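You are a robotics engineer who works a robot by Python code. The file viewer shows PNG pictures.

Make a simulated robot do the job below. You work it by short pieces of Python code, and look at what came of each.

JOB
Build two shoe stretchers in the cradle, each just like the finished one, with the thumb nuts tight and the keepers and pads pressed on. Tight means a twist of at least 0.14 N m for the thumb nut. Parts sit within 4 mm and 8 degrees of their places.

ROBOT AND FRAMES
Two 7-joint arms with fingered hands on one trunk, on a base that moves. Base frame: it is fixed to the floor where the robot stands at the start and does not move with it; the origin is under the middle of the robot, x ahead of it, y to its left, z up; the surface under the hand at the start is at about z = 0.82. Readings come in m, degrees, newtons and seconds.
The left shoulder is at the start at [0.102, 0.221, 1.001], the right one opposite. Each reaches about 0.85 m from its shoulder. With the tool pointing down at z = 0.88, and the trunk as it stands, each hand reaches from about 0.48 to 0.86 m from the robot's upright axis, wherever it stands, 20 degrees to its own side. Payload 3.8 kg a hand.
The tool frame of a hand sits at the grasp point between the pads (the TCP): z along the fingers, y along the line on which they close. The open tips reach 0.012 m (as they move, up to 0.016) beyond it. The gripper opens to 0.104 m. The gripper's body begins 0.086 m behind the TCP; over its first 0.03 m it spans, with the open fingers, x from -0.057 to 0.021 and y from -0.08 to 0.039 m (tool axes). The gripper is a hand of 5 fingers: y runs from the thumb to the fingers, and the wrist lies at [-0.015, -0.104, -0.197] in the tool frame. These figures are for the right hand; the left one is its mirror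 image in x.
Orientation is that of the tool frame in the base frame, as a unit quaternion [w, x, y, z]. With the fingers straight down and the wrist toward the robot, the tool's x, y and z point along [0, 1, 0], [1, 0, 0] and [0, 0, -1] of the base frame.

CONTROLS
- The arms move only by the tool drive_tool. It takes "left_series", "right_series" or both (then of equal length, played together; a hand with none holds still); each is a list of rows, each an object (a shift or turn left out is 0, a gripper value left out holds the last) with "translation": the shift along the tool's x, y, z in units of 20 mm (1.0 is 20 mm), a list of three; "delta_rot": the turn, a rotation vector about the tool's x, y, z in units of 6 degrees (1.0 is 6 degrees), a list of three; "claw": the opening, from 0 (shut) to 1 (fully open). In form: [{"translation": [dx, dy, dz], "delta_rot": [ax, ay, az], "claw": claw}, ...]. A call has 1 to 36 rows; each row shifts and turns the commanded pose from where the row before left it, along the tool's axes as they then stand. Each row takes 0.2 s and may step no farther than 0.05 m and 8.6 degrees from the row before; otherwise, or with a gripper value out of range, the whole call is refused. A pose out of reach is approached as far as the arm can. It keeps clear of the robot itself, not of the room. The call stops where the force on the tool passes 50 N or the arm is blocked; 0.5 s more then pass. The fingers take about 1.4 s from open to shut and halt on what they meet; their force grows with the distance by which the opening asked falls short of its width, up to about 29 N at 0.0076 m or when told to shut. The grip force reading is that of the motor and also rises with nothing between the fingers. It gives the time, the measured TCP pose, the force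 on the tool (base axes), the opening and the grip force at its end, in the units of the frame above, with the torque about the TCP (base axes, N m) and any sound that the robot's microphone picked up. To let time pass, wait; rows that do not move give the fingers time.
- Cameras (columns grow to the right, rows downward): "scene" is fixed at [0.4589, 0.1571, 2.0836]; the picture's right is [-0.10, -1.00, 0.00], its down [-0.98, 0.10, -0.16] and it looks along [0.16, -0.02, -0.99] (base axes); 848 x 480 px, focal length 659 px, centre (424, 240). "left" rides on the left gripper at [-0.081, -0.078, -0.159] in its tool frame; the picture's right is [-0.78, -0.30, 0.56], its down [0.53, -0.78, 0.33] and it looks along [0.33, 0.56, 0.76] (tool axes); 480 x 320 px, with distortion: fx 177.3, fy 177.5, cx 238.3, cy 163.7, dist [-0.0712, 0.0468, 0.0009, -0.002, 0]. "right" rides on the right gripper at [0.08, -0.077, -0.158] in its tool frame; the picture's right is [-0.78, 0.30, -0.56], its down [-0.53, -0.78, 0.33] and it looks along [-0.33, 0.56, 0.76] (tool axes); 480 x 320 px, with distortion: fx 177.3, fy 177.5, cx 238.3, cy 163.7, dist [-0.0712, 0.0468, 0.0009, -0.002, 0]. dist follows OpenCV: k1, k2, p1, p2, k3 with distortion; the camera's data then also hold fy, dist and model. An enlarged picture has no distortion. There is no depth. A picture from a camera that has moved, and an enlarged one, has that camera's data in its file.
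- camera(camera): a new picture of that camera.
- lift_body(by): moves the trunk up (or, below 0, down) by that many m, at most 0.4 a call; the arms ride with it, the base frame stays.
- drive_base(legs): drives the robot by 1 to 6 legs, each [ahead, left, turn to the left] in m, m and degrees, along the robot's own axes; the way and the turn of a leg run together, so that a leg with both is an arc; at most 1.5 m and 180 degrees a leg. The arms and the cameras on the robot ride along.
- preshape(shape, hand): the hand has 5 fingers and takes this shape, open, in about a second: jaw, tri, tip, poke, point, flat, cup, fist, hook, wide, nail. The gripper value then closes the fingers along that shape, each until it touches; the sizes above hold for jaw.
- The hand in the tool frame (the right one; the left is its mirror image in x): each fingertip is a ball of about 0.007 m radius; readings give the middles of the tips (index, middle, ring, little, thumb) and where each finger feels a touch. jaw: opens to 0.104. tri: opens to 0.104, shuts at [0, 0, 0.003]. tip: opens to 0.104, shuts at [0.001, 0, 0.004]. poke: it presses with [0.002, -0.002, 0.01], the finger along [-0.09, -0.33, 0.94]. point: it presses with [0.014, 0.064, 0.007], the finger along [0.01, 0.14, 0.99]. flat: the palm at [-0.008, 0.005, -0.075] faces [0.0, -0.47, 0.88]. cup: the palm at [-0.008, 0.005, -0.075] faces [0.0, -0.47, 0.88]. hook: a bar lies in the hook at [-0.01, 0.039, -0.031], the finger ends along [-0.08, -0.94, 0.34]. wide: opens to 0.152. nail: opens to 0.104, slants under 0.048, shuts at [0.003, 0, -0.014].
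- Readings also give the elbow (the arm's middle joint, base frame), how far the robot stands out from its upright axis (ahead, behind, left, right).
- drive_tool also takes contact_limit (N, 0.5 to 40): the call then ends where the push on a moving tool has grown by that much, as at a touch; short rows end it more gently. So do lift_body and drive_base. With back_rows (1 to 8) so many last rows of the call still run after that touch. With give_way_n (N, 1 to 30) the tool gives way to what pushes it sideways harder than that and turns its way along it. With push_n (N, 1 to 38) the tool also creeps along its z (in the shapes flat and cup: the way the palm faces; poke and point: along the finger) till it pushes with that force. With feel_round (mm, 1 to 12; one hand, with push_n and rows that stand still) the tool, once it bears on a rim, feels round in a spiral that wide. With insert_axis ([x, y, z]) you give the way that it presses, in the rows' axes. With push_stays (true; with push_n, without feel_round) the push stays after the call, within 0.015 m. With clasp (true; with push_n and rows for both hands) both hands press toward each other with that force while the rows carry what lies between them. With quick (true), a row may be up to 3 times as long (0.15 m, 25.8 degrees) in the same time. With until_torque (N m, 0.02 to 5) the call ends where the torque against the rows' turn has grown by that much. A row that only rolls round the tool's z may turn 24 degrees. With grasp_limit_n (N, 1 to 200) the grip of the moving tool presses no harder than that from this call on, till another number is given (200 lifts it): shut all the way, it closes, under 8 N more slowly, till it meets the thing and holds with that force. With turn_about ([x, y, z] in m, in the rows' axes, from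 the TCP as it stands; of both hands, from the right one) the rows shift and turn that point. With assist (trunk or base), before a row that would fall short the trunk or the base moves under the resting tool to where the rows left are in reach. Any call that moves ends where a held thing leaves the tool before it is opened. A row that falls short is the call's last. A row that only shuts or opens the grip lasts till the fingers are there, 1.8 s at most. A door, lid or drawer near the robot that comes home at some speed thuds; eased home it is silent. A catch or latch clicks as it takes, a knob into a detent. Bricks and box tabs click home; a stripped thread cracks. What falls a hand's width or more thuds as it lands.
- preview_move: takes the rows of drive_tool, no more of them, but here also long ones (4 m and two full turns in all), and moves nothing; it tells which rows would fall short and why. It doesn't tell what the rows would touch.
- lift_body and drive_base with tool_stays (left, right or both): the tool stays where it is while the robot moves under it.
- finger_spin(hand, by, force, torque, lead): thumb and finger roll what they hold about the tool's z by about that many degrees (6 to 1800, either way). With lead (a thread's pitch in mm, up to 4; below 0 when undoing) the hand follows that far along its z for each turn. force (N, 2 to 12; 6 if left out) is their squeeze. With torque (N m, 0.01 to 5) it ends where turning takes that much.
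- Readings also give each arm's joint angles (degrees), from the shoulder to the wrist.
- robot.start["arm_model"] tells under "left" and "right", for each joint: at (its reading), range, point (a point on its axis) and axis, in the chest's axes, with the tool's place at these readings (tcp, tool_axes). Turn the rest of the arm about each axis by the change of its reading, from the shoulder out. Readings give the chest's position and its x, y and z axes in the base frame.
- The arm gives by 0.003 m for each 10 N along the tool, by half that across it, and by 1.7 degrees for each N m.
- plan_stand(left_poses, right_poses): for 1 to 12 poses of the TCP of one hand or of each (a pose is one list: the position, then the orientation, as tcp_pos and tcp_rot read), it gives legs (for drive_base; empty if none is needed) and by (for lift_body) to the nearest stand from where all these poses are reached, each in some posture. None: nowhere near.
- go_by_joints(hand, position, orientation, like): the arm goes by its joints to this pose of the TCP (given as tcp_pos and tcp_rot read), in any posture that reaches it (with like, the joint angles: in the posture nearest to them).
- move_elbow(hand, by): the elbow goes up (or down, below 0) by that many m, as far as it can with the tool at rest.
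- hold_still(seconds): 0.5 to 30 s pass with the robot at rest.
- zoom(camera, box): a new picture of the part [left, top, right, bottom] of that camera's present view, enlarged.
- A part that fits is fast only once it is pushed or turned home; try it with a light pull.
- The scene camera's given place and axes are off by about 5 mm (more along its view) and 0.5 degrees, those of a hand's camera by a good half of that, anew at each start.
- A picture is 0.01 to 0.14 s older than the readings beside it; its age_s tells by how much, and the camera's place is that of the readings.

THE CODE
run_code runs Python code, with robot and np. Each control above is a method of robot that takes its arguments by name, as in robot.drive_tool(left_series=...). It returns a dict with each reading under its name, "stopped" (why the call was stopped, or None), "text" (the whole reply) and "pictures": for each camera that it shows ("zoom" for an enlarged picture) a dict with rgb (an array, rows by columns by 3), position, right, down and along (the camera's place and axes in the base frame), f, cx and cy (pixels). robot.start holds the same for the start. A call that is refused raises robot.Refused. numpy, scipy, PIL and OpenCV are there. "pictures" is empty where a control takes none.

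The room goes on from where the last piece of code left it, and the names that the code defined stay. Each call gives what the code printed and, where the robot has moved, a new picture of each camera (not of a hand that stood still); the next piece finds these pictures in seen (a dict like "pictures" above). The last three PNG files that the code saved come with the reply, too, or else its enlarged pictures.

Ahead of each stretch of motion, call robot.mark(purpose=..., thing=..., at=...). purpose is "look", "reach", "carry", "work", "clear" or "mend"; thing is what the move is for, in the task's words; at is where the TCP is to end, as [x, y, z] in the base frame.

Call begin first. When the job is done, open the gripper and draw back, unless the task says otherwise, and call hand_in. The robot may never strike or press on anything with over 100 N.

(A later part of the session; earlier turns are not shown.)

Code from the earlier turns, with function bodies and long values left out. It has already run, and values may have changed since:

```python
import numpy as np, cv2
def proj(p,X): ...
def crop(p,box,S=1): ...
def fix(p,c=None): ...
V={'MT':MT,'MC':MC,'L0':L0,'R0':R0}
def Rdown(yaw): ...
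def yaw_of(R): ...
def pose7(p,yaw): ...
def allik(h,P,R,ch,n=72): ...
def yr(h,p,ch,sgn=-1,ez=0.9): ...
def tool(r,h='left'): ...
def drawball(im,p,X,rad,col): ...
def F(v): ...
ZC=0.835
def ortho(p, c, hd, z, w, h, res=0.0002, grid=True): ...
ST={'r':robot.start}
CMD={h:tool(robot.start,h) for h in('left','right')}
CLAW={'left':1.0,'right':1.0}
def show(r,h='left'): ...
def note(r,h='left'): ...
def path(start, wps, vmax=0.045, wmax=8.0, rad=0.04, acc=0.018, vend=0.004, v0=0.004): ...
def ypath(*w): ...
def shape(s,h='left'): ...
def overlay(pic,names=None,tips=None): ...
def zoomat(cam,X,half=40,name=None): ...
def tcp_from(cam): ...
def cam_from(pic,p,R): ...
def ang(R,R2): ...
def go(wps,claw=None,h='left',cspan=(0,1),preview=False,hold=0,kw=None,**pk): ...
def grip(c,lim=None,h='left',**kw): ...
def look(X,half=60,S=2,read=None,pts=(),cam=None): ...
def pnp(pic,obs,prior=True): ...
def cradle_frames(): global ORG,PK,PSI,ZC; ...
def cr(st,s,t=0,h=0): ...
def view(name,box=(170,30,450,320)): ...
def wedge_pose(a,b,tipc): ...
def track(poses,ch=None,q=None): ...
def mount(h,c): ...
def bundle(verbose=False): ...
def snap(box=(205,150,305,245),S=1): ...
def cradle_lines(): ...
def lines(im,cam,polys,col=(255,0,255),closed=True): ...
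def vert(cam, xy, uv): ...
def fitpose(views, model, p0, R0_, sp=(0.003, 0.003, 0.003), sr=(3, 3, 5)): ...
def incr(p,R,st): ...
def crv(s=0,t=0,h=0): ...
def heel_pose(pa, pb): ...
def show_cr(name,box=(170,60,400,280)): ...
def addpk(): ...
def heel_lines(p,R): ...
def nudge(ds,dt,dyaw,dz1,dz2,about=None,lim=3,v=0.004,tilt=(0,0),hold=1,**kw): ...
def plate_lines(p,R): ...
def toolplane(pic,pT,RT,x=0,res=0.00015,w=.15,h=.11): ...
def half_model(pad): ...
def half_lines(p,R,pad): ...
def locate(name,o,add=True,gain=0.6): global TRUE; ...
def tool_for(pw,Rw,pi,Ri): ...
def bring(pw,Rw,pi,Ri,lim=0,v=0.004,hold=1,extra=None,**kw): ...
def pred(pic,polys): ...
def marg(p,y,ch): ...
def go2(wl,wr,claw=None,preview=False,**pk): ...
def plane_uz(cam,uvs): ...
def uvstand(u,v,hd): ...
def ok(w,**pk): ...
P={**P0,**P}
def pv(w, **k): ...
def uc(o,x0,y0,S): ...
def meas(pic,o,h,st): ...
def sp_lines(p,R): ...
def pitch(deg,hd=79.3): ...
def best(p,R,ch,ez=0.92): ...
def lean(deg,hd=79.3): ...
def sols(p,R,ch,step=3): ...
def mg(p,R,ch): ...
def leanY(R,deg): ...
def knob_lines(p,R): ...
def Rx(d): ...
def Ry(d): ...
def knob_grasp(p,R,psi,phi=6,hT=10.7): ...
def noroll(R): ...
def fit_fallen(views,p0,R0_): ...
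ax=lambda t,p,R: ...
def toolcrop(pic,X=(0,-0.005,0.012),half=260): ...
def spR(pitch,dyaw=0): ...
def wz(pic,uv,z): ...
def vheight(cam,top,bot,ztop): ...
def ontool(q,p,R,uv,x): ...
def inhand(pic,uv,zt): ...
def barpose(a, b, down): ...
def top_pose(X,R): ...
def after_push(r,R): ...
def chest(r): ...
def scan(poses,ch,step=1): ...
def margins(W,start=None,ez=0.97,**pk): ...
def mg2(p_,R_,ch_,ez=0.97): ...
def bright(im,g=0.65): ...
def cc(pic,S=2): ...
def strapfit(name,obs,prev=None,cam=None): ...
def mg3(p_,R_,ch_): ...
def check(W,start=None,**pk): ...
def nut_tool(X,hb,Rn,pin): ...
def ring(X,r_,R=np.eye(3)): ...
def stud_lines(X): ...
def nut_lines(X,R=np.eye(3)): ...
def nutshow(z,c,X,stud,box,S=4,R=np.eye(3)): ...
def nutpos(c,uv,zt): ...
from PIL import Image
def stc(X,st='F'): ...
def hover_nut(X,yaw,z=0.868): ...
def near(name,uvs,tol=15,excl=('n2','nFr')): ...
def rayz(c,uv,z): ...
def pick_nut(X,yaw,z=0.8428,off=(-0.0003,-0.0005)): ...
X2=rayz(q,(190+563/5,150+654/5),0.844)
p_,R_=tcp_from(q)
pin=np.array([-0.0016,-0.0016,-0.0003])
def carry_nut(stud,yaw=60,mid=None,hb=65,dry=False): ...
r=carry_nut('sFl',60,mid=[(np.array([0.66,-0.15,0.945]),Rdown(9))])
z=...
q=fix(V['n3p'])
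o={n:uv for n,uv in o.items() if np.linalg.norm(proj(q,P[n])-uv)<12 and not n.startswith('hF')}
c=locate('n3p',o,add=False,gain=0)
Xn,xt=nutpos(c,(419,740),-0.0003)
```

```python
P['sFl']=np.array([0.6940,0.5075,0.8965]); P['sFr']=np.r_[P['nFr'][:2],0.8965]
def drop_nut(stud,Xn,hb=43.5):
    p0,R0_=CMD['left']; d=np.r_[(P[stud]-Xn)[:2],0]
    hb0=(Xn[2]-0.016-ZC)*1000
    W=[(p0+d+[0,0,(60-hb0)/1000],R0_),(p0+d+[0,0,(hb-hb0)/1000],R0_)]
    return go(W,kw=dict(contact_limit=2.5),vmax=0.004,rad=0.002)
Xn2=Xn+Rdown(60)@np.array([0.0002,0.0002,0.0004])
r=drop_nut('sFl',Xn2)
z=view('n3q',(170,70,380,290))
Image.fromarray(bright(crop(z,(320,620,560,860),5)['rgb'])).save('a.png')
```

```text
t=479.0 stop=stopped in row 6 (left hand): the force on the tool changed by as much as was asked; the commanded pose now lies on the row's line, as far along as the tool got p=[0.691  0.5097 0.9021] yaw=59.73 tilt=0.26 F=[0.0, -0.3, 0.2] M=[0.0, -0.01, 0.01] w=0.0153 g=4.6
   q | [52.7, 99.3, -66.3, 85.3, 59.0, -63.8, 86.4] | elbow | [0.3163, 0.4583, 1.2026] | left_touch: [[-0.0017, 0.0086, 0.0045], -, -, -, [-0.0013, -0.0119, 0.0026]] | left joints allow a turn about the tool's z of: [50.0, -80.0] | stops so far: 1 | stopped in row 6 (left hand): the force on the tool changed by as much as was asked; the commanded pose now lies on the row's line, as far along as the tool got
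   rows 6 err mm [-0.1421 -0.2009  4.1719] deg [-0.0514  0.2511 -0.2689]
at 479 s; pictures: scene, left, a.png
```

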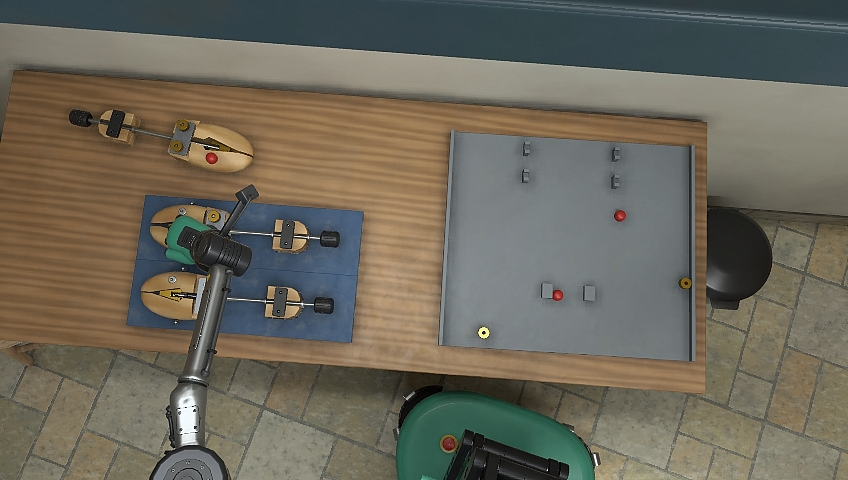

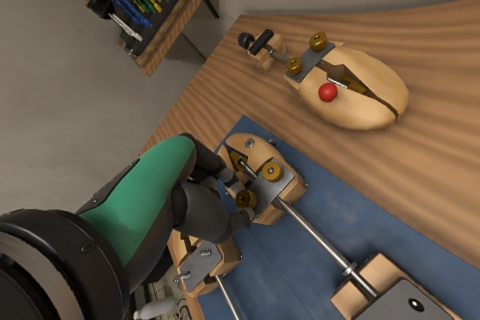

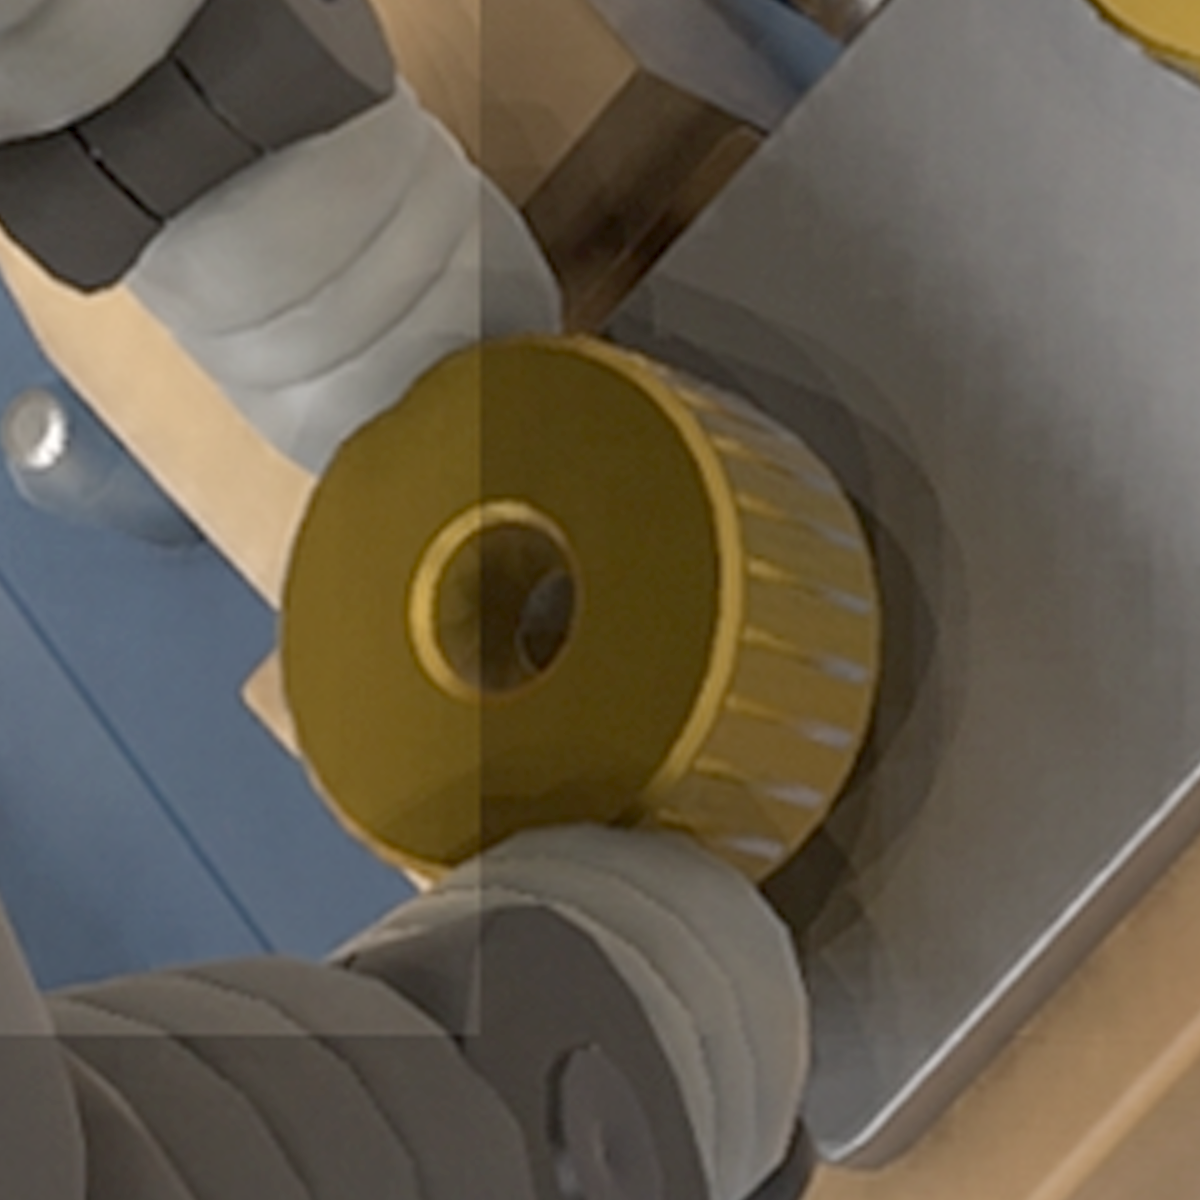

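```python
z=V['n3q']
Image.fromarray(overlay(dict(z,rgb=bright(z['rgb'])),['cFL','post0','post1','sNr','sNl','nFr','mn2','padF'],tips=None)).save('a.png')
q=fix(z)
for n in ['cFL','post0','post1','sNr','sNl','nFr','mn2','padF']: print(n,np.round(proj(q,P[n]),1))
Xq=rayz(q,(320+496/5,620+601/5),ZC+0.0622); p_,R_=tcp_from(q); print(stc(Xq),R_.T@(Xq-p_),stc(P['sFl']))
```

```text
cFL [425.3 264.9]
post0 [576.  414.8]
post1 [330.5 706.6]
sNr [ 176.4 1052.3]
sNl [  55.4 1191.9]
nFr [572.7 582.4]
mn2 [712.3 -34.3]
padF [438.4 422.3]
[ 1.2 21.1 62.2] [-0.0031 -0.0014  0.0003] [ 1.1 21.4 57. ]
at 479 s; pictures: a.png
```

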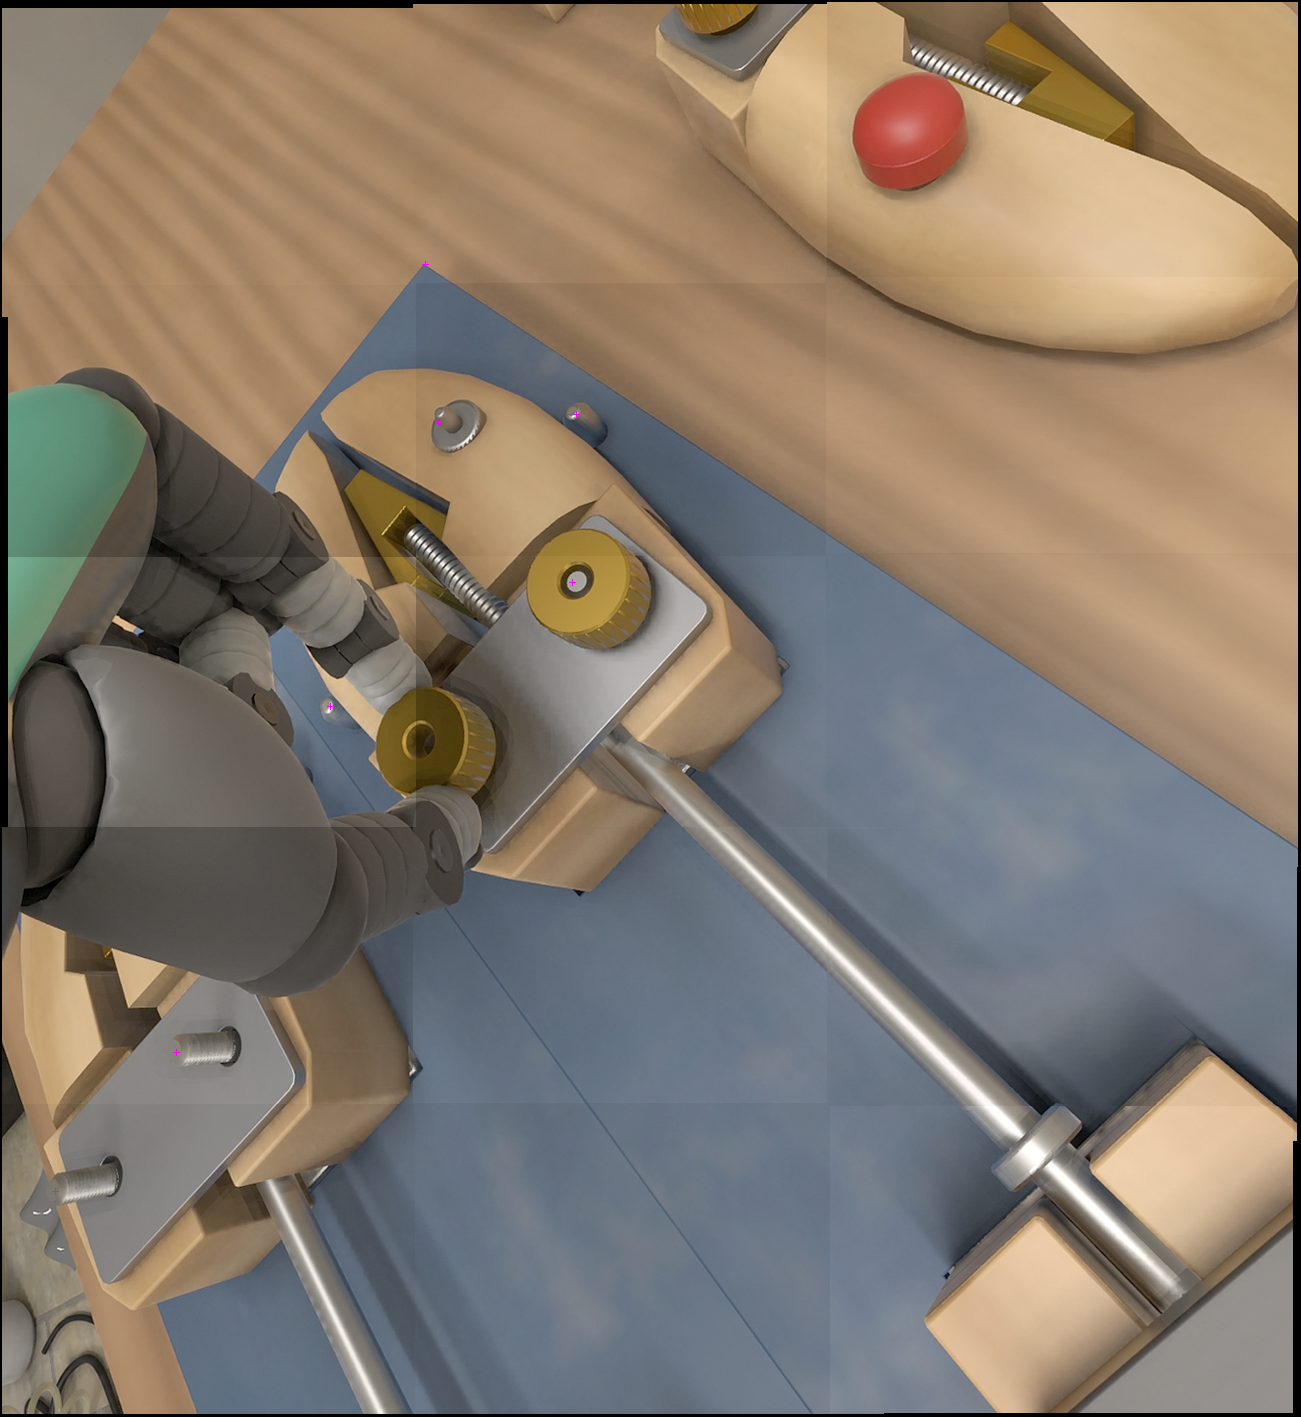

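```python
p0,R0_=CMD['left']; dl=np.array([-0.0029,-0.0011,0.0018])
robot.mark(purpose='work', thing='thumb nut', at=list(map(float,p0+R0_@dl-[0,0,0.0035])))
r=robot.drive_tool(left_series=[{'claw':0.26},{'translation':list(dl/0.02)}]); note(r)
z=view('n3r',(190,150,300,260)); q=fix(z)
Image.fromarray(bright(crop(z,(190,150,430,390),4)['rgb'])).save('a.png')
r=robot.finger_spin(hand='left', by=1800, lead=1.0, force=10)
note(r); print(r['text'].split('right_tcp_pos')[0]); print(r['text'].split('stops so far')[1])
z=view('n3s',(190,150,300,260))
Image.fromarray(bright(crop(z,(190,150,430,390),4)['rgb'])).save('b.png')
```

```text
t=480.7 stop=None p=[0.6952 0.5075 0.8995] yaw=59.73 tilt=0.26 F=[0.2, 1.2, 0.0] M=[-0.04, 0.01, 0.02] w=0.0262 g=0.1
   q | [52.7, 98.6, -66.1, 85.0, 58.6, -64.1, 86.6] | elbow | [0.3166, 0.4597, 1.1951] | left joints allow a turn about the tool's z of: [50.0, -80.0] | stops so far: 1
t=542.6 stop=None p=[0.6942 0.5075 0.8976] yaw=59.84 tilt=0.26 F=[0.3, 0.5, 0.4] M=[-0.02, -0.03, -0.01] w=0.0223 g=0.2
   q | [52.5, 98.4, -66.3, 84.8, 58.5, -63.9, 86.7] | elbow | [0.3208, 0.4598, 1.1963] | left_mean force: [0.47, -0.09, 0.08] | right_mean force: [0.11, 0.16, 0.12] | stops so far: 1 | fingers rolled: 1192.0 | strokes: 30
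clock: 542.6
left_tcp_pos: [0.6942, 0.5075, 0.8976]
left_tcp_rot: [-0.002, 0.26, 0.965, -0.001]
left_force: [0.3, 0.5, 0.4]
left_mean force: [0.47, -0.09, 0.08]
left_moment: [-0.02, -0.03, -0.01]
left_gripper_width: 0.0223
left_grasp_force: 0.2
left_shape: tip
left_fingertips: [[-0.0081, 0.0155, 0.0033], [0.0083, -0.0029, -0.0496], [0.0246, -0.0063, -0.0578], [0.0375, -0.0076, -0.0651], [0.0086, -0.0197, 0.0029]]
left_joint angles: [52.5, 98.4, -66.3, 84.8, 58.5, -63.9, 86.7]
left_elbow: [0.3208, 0.4598, 1.1963]

: 1
fingers rolled: 1192.0
strokes: 30
at 543 s; pictures: scene, left, a.png, b.png
```

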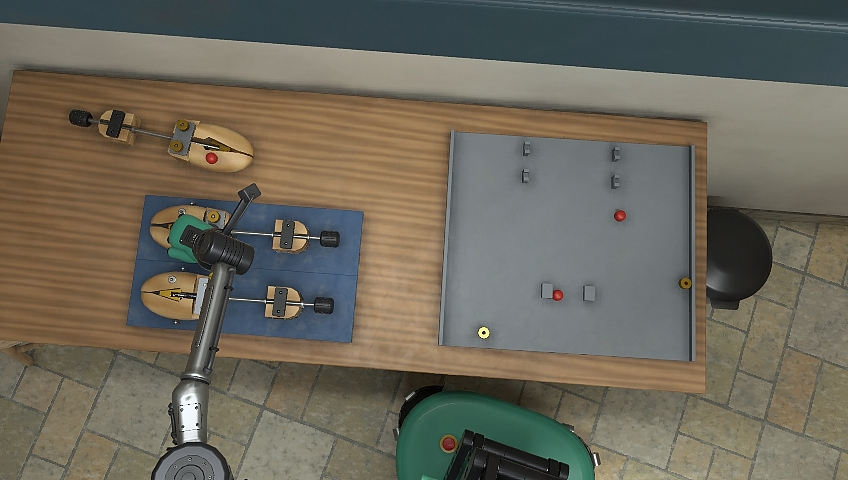

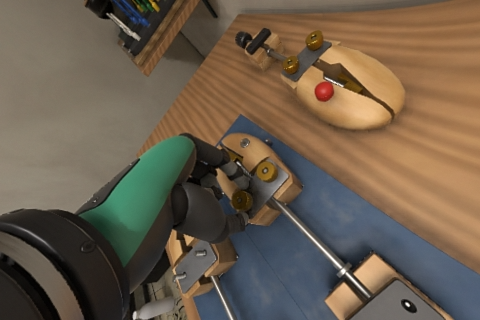

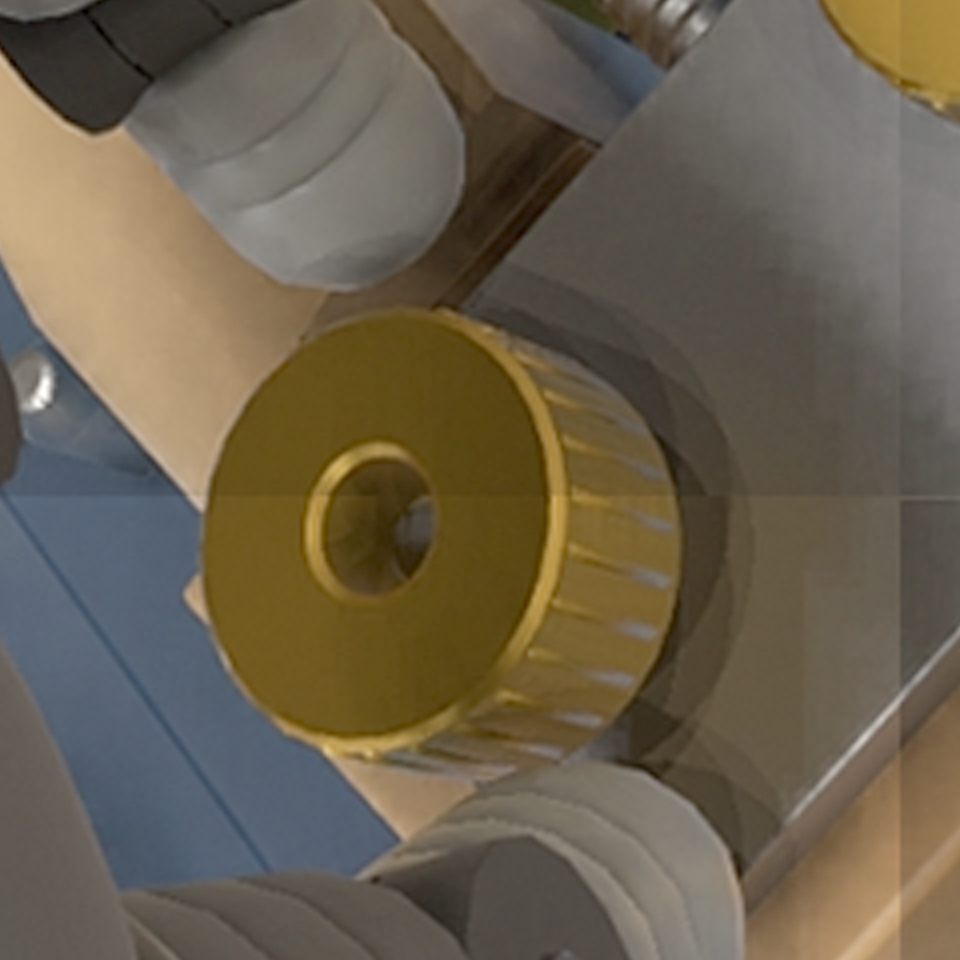

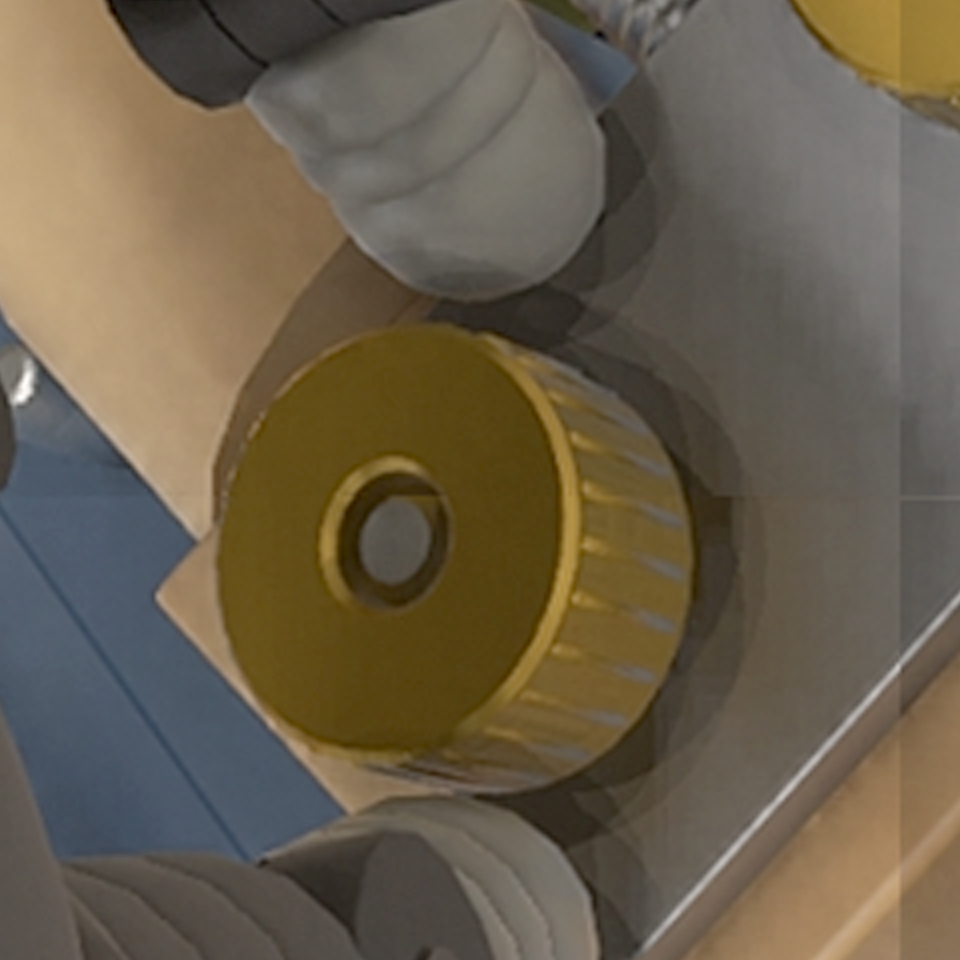

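```python
r=robot.finger_spin(hand='left', by=360, lead=1.0, force=10)
note(r); print(r['text'].split('right_tcp_pos')[0]); print(r['text'].split('stops so far')[1])
z=view('n3t',(190,150,300,260))
Image.fromarray(bright(crop(z,(190,150,430,390),4)['rgb'])).save('b.png')
```

```text
t=573.2 stop=None p=[0.6941 0.5079 0.8973] yaw=59.84 tilt=0.26 F=[0.4, -0.3, 1.1] M=[0.01, 0.02, 0.01] w=0.0227 g=0.1
   q | [52.5, 98.4, -66.3, 84.8, 58.5, -63.8, 86.7] | elbow | [0.3208, 0.4598, 1.1963] | left_mean force: [-0.03, -1.01, 0.24] | right_mean force: [-0.07, 0.08, 0.11] | stops so far: 1 | fingers rolled: 359.0 | strokes: 14
clock: 573.2
left_tcp_pos: [0.6941, 0.5079, 0.8973]
left_tcp_rot: [-0.002, 0.26, 0.965, -0.001]
left_force: [0.4, -0.3, 1.1]
left_mean force: [-0.03, -1.01, 0.24]
left_moment: [0.01, 0.02, 0.01]
left_gripper_width: 0.0227
left_grasp_force: 0.1
left_shape: tip
left_fingertips: [[-0.0011, 0.0196, 0.0044], [0.0095, -0.0027, -0.0487], [0.0258, -0.0079, -0.0565], [0.0363, -0.0085, -0.0636], [0.0017, -0.0207, 0.004]]
left_joint angles: [52.5, 98.4, -66.3, 84.8, 58.5, -63.8, 86.7]
left_elbow: [0.3208, 0.4598, 1.1963]

: 1
fingers rolled: 359.0
strokes: 14
at 573 s; pictures: scene, b.png
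```

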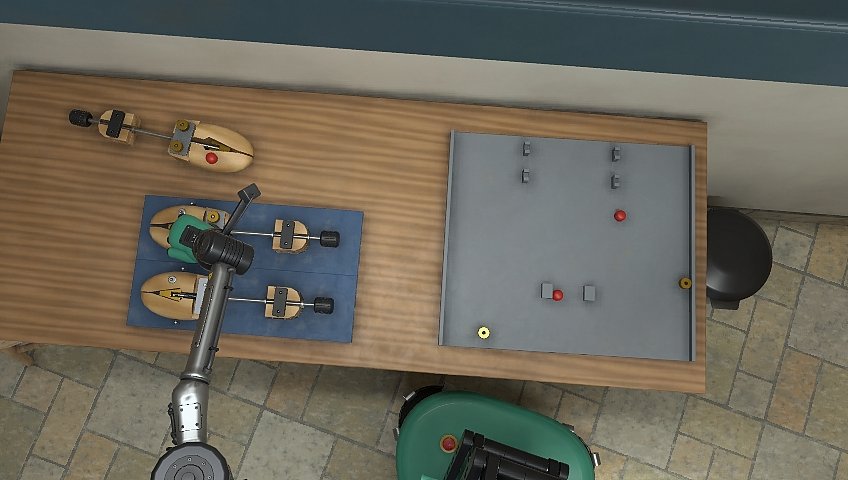

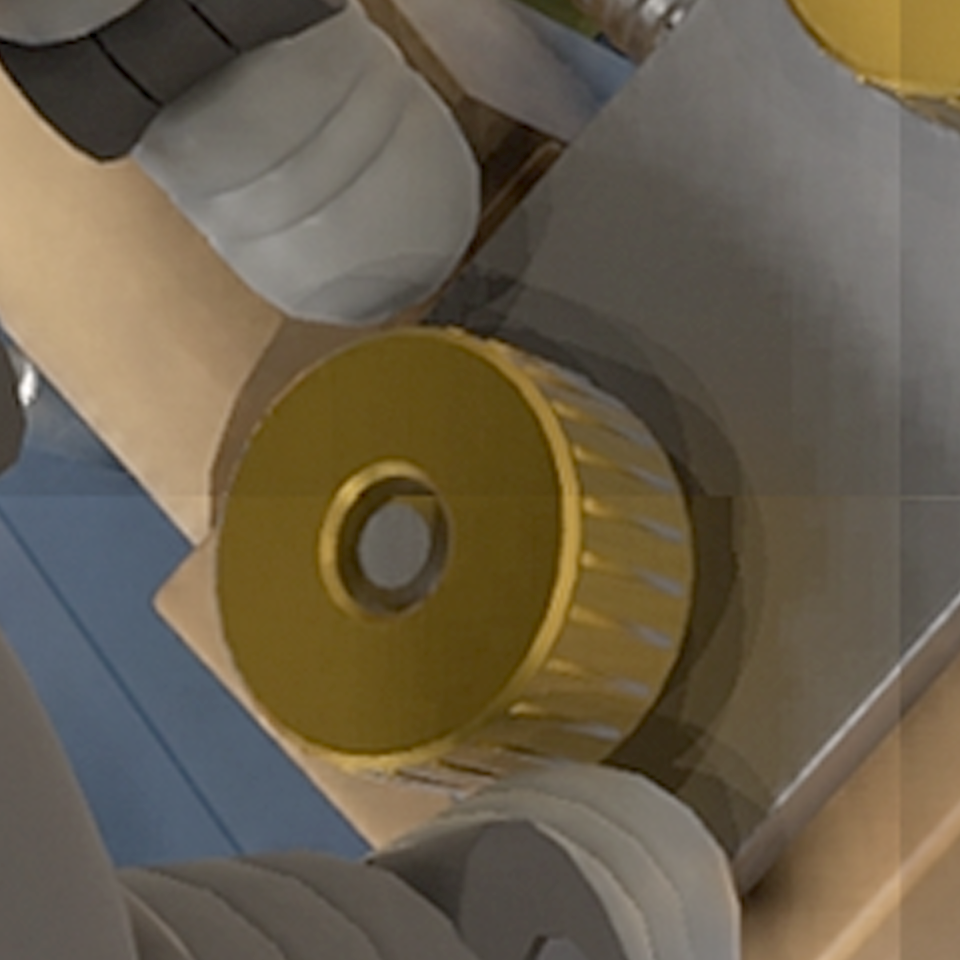

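```python
z=V['n3t']; q=fix(z)
Xq=rayz(q,(190+386/4,150+539/4),ZC+0.0585); p_,R_=tcp_from(q); xt=R_.T@(Xq-p_); print(stc(Xq),xt)
pv=robot.preview_move(left_series=[{'delta_rot':[0,0,2.2/6]}]*36); print(pv['text'].split('\nleft fingertips at')[0]); print(pv['text'][:900])
```

```text
[ 0.8 21.2 58.5] [ 0.0006 -0.0011 -0.0012]
every row is in reach
every row is in reach
left fingertips at the last pose, as now bent (base frame): [[0.713, 0.5, 0.893], [0.695, 0.517, 0.946], [0.697, 0.533, 0.953], [0.699, 0.544, 0.96], [0.676, 0.515, 0.893]]
at 573 s; pictures: scene
```

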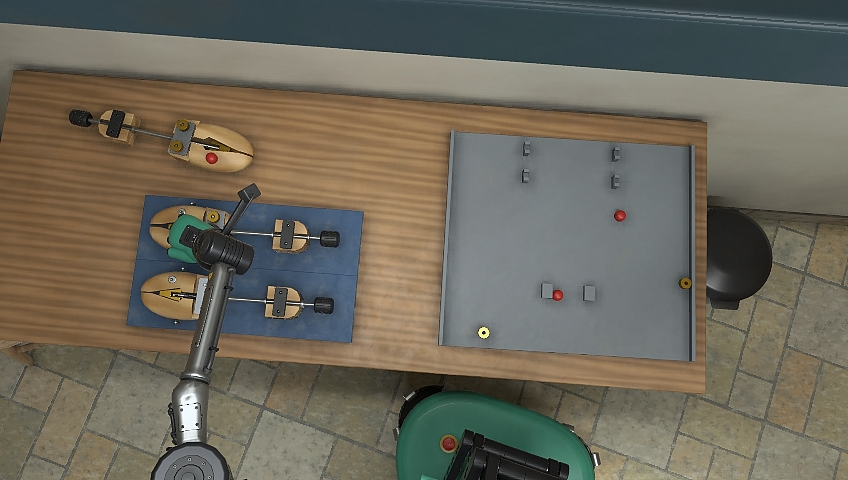

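```python
def twist(deg,tq,step=2.0):
    n=int(round(deg/step))
    r=robot.drive_tool(left_series=[{'delta_rot':[0,0,step/6]}]*n, until_torque=tq)
    note(r); print(r['text'].split('stops so far')[1]); return r
r=robot.drive_tool(left_series=[{'translation':[0.0003/0.02,-0.0006/0.02,0.001/0.02]},{'claw':0.0},{}],grasp_limit_n=200); CLAW['left']=0; note(r)
z=view('n3u',(190,150,300,260))
r=twist(48,0.21)
z=view('n3v',(190,150,300,260))
a=bright(crop(V['n3u'],(210,180,400,370),4)['rgb']); b=bright(crop(V['n3v'],(210,180,400,370),4)['rgb'])
Image.fromarray(np.hstack([a,b])).save('a.png')
```

```text
t=574.9 stop=None p=[0.6959 0.5057 0.8956] yaw=59.62 tilt=0.00 F=[1.9, -2.7, 0.1] M=[0.02, 0.0, -0.04] w=0.0121 g=29.3
   q | [52.4, 98.4, -66.4, 85.1, 58.3, -63.6, 87.1] | elbow | [0.3208, 0.4598, 1.1963] | left_mean force: [2.61, -1.52, 0.06] | left_touch: [[0.002, 0.0099, 0.0046], -, -, -, [0.0004, -0.0092, 0.0024]] | right_mean force: [0.31, -0.05, -0.24] | left joints allow a turn about the tool's z of: [50.0, -80.0] | stops so far: 1
t=579.6 stop=stopped in row 17 (left hand): the held thing left the tool; the commanded pose is now the measured one p=[0.6986 0.4992 0.8975] yaw=29.08 tilt=0.58 F=[3.6, -2.5, 1.1] M=[-0.04, 0.01, 0.03] w=0.0002 g=10.3
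   q | [50.9, 105.5, -70.8, 86.8, 71.0, -38.5, 55.4] | elbow | [0.294, 0.4614, 1.2213] | left_touch: [[-0.0021, 0.0067, 0.009], -, -, -, [0.0009, -0.0042, 0.0022]] | left joints allow a turn about the tool's z of: [10.0, -110.0] | stops so far: 1 | stopped in row 17 (left hand): the held thing left the tool; the commanded pose is now the measured one
: 1
stopped in row 17 (left hand): the held thing left the tool; the commanded pose is now the measured one
at 580 s; pictures: scene, left, a.png
```

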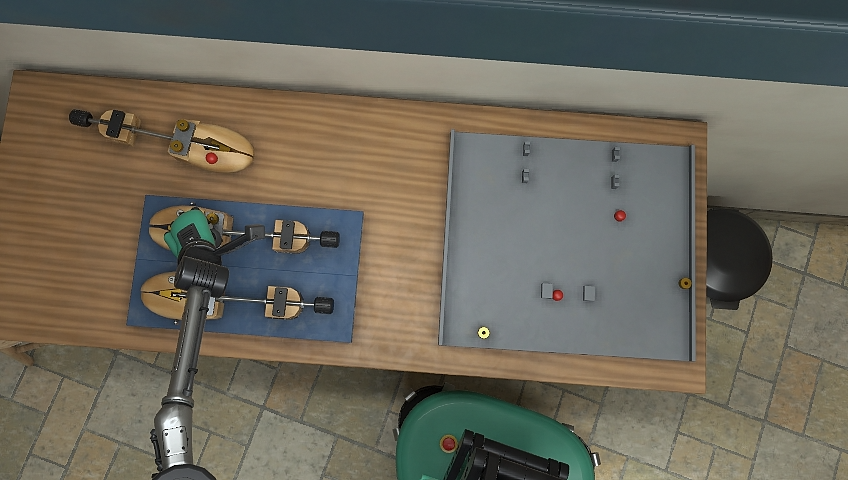

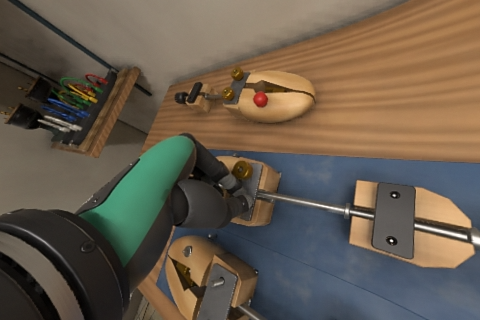

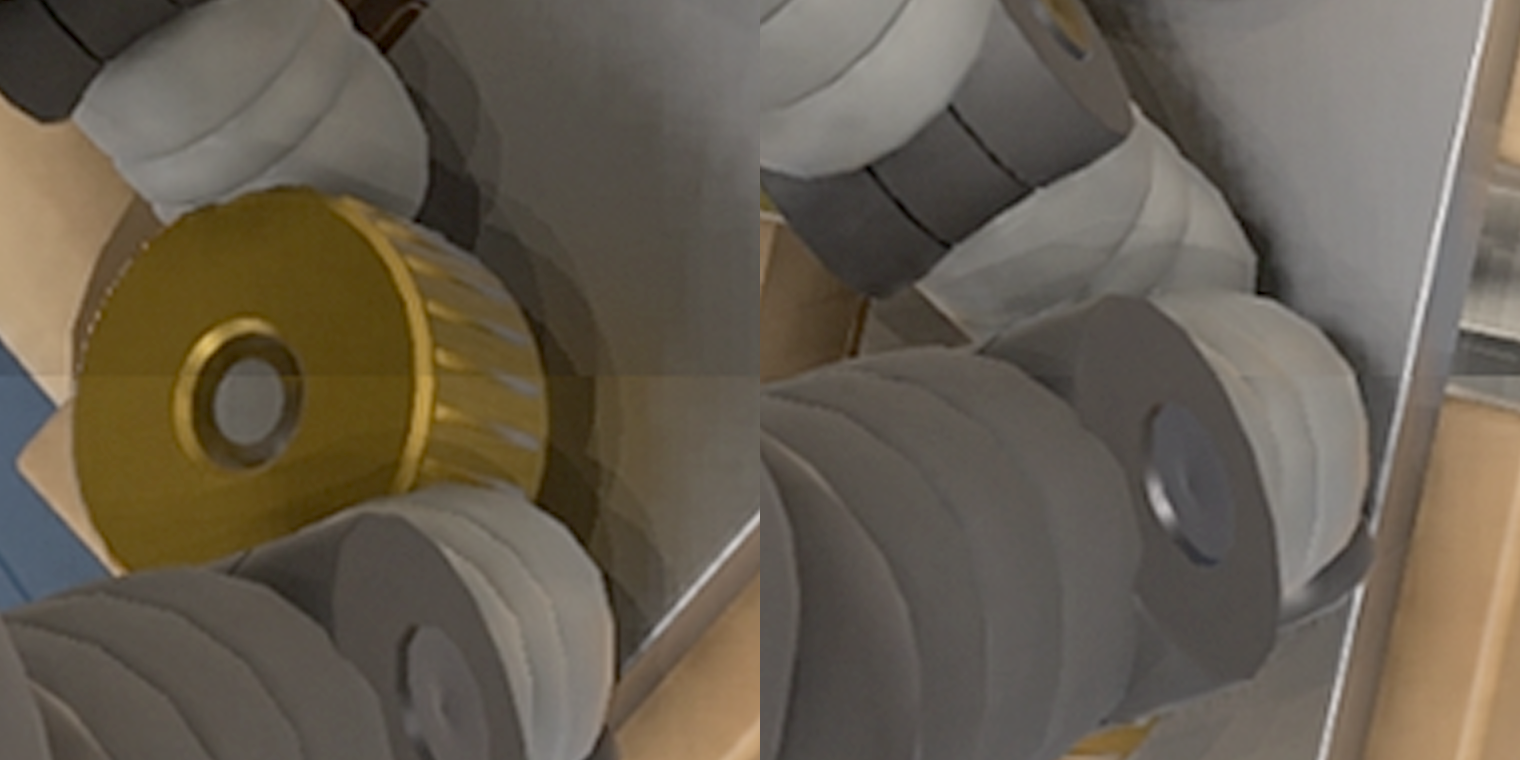

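```python
r=ST['r']; ch=chest(r); p,R=tool(r); after_push(r,Rdown(yaw_of(R)))
p0=CMD['left'][0]
W=[(p0+[0.002,-0.0015,0.004],Rdown(29)),(p0+[0.002,-0.0015,0.022],Rdown(34)),(np.r_[P['sFl'][:2],ZC+0.082],Rdown(100))]
if check(W)>10 and ok(W):
    robot.mark(purpose='mend', thing='thumb nut', at=list(map(float,W[-1][0])))
    r=go(W,rad=0.008)
    r=shape('tri')
    print(r['text'].split('right_tcp_pos')[0])
```

```text
margins [45, 43, 44, 46, 47, 47, 44, 42, 40, 38, 36, 36] lowest elbow 0.955
12 rows: every row is in reach
t=583.2 stop=None p=[0.6925 0.5083 0.9214] yaw=99.98 tilt=0.83 F=[-0.5, 0.4, -0.7] M=[0.0, 0.01, -0.01] w=0.0002 g=29.0
   q | [55.2, 83.9, -54.0, 69.4, 53.7, -96.0, 109.3] | elbow | [0.3671, 0.427, 1.1546] | left joints allow a turn about the tool's z of: [160.0, -40.0] | stops so far: 1
   rows 12 err mm [-1.5     0.8    -0.1302] deg [-0.6451 -0.5166 -0.0158]
t=584.1 stop=None p=[0.6925 0.5084 0.9214] yaw=99.98 tilt=0.83 F=[0.0, -0.5, -0.3] M=[0.0, 0.01, -0.01] w=0.0945 g=0.0
   q | [55.2, 83.9, -54.0, 69.4, 53.7, -96.0, 109.3] | elbow | [0.3671, 0.427, 1.1546] | stops so far: 1
[[-0.0079, 0.0562, 0.0037], [0.0083, 0.0538, 0.0042], [0.025, -0.0056, -0.0581], [0.0369, -0.0064, -0.0658], [-0.0004, -0.0552, 0.0035]]
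clock: 584.1
left_tcp_pos: [0.6925, 0.5084, 0.9214]
left_tcp_rot: [0.004, -0.087, 0.996, -0.006]
left_force: [0.0, -0.5, -0.3]
left_moment: [0.0, 0.01, -0.01]
left_gripper_width: 0.0945
left_grasp_force: 0.0
left_shape: tri
left_fingertips: [[-0.0079, 0.0562, 0.0037], [0.0083, 0.0538, 0.0042], [0.025, -0.0056, -0.0581], [0.0369, -0.0064, -0.0658], [-0.0004, -0.0552, 0.0035]]
left_joint angles: [55.2, 83.9, -54.0, 69.4, 53.7, -96.0, 109.3]
left_elbow: [0.3671, 0.427, 1.1546]
at 584 s; pictures: scene, left
```

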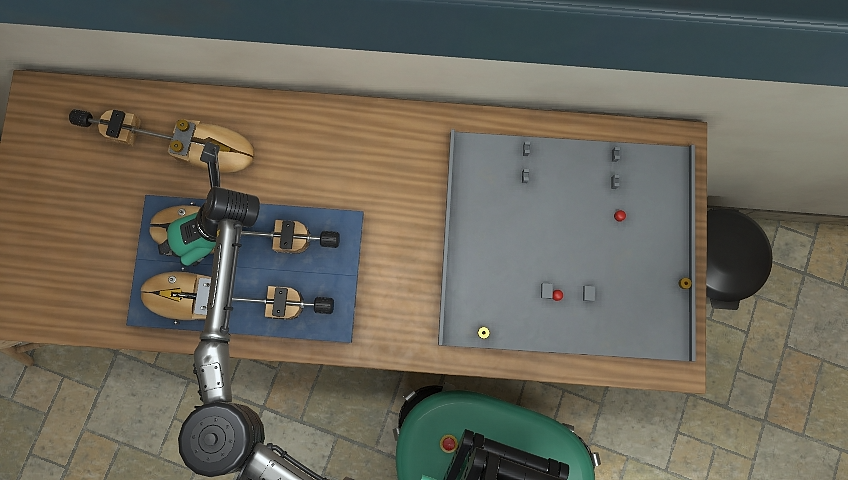

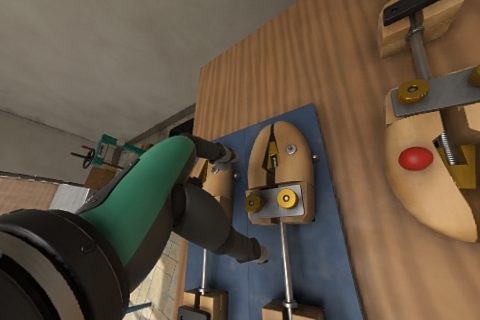

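```python
z=view('n3w',(170,70,380,290)); q=fix(z)
P['nFl']=np.r_[P['sFl'][:2],ZC+0.058]
Image.fromarray(overlay(dict(z,rgb=bright(z['rgb'])),['cFL','post0','post1','sNr','sNl','nFr','nFl','mn2','padF','padN'],tips=None)).save('a.png')
for n in ['cFL','post0','post1','nFr','nFl','mn2','padF']: print(n,np.round(proj(q,P[n]),1))
Image.fromarray(bright(crop(z,(400,660,760,860),4)['rgb'])).save('b.png')
```

```text
cFL [822.1 190.3]
post0 [829.6 499.6]
post1 [452.4 587. ]
nFr [666.9 732.1]
nFl [472.  757.1]
mn2 [1392.7  112.8]
padF [681.2 449.7]
at 588 s; pictures: a.png, b.png
```

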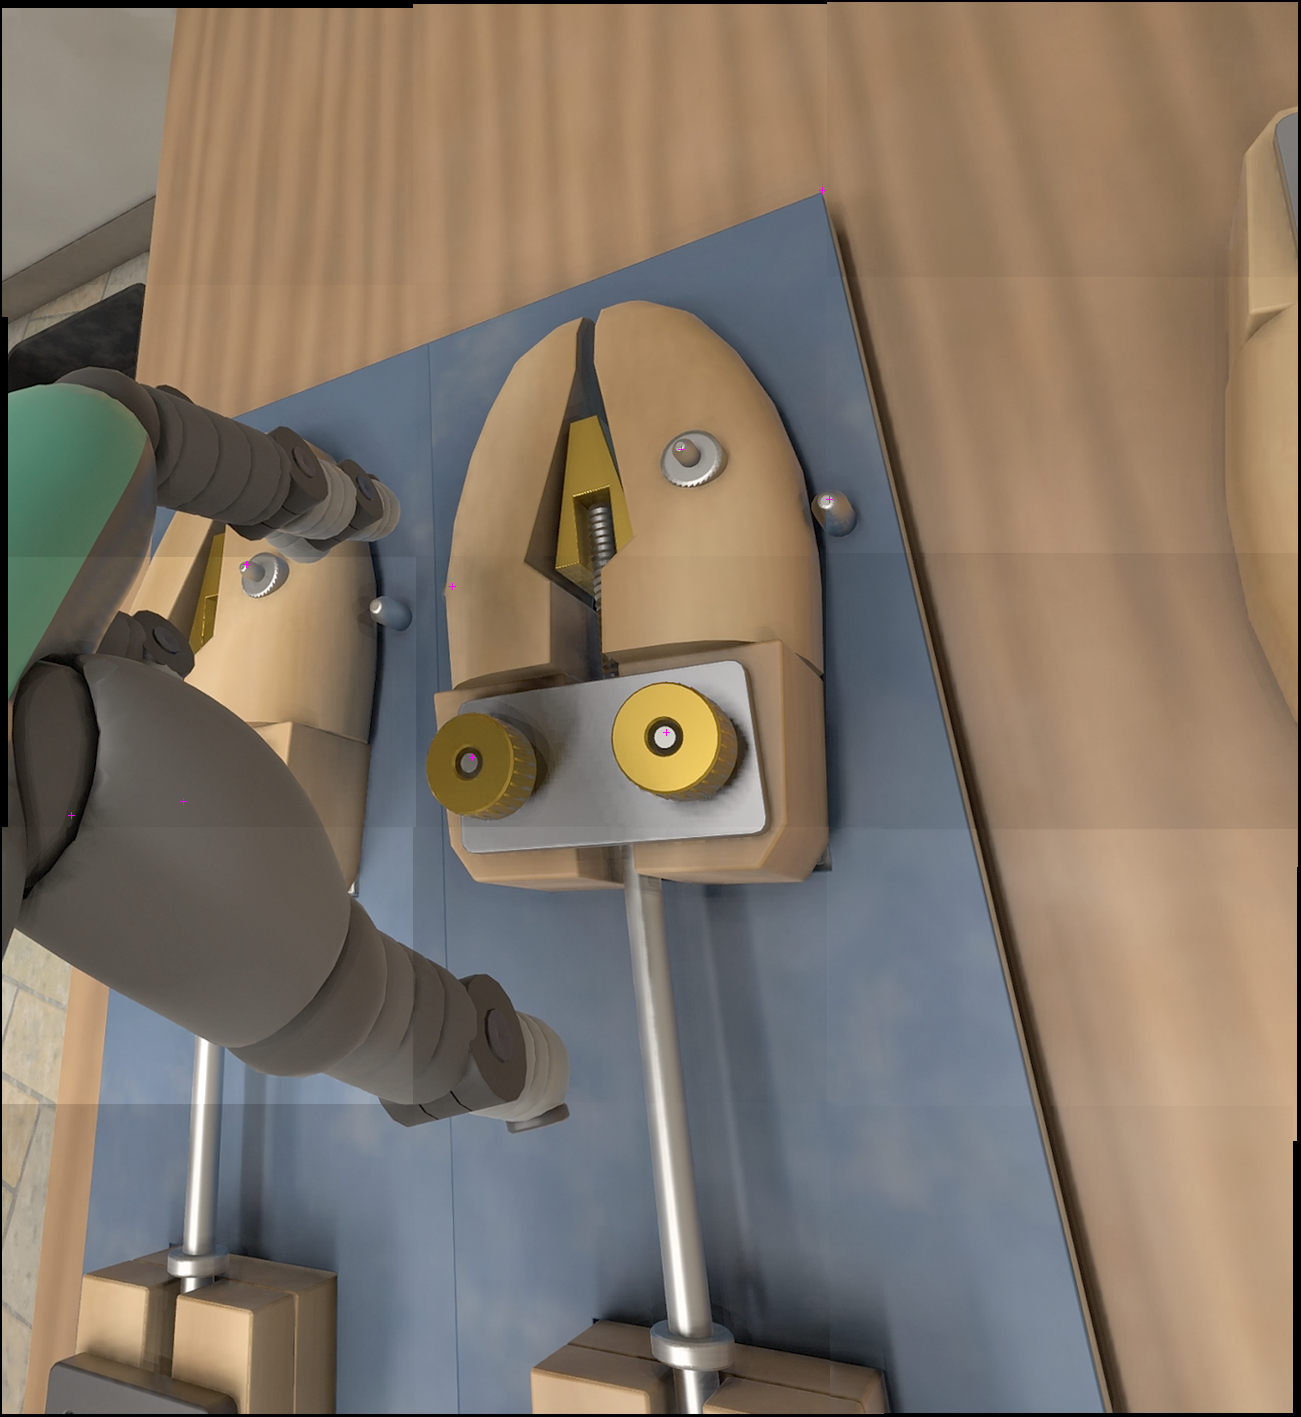

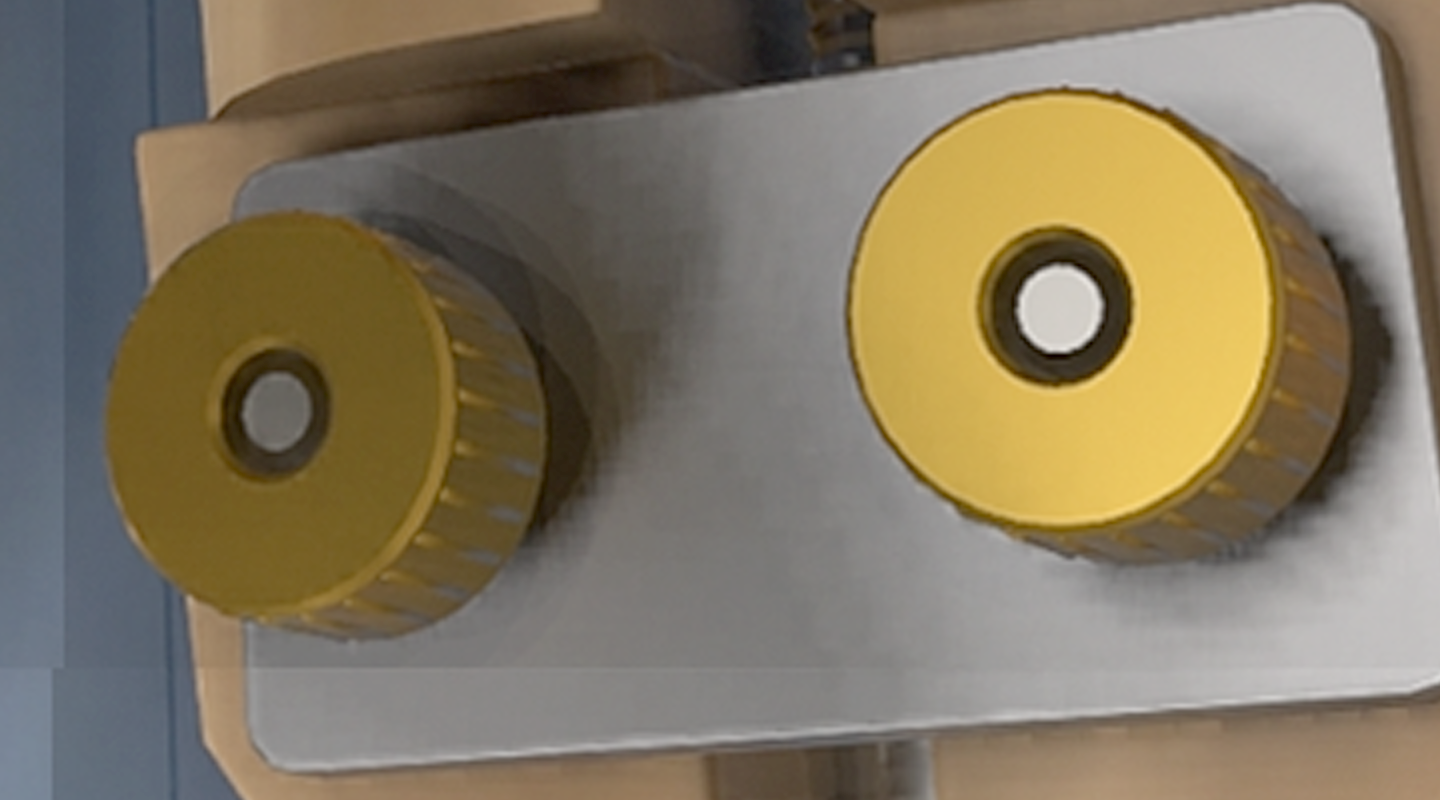

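```python
c=locate('n3w',{'cFL':(823,193),'post0':(827,501),'post2':(376,606),'padN':(244,567),'nFr':(400+1056/4,660+306/4),'nFl':(400+270/4,660+410/4)},add=False,gain=0.9)
X=rayz(c,(400+270/4,660+410/4),ZC+0.058); print(stc(X), stc(rayz(c,(400+1056/4,660+306/4),ZC+0.0578)))
print('padF now',stc(rayz(c,(680,447),ZC+0.045)))
Rn=Rdown(100); tg=np.r_[X[:2],ZC+0.057]-Rn@np.array([0.0,0.0008,0])
robot.mark(purpose='mend', thing='thumb nut', at=list(map(float,tg)))
r=go([(tg+[0,0,0.017],Rn)],claw=0.31,hold=4,vmax=0.004)
print(r['left_fingertips'])
```

```text
pnp res [-2.1, -0.7, 0.8, 1.8, 1.5, 0.4, -1.0, -0.3, -0.3, 0.3, 0.8, -1.2] d [ 0.8379 -0.5978  0.8257] [ 0.0173 -0.0102 -0.0671]
  vision tcp [0.6926 0.5083 0.9201] yaw 99.92 minus cmd [-1.3684  0.7532 -1.4742] [-0.7504 -0.3897 -0.0768] minus reading [ 0.1316 -0.1468 -1.344 ]
[ 0.9 21.6 58. ] [  0.9 -20.3  57.8]
padF now [ 66.  -27.4  45. ]
t=590.0 stop=None p=[0.6945 0.5081 0.9135] yaw=99.98 tilt=0.11 F=[0.1, 1.0, 0.5] M=[-0.01, 0.02, 0.0] w=0.0307 g=0.1
   q | [55.1, 82.6, -54.3, 68.4, 52.4, -96.1, 109.4] | elbow | [0.3702, 0.4265, 1.1526] | left_mean force: [0.07, -0.17, -0.07] | right_mean force: [0.09, 0.12, 0.12] | left joints allow a turn about the tool's z of: [90.0, -40.0] | stops so far: 1
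   rows 6 err mm [ 0.5907  1.5847 -0.0302] deg [ 0.1142  0.01   -0.0158]
[[-0.0079, 0.022, 0.0047], [0.008, 0.0225, 0.0031], [0.0251, -0.0071, -0.0563], [0.0364, -0.0078, -0.0618], [0.0, -0.0178, 0.0026]]
at 590 s; pictures: scene, left
```

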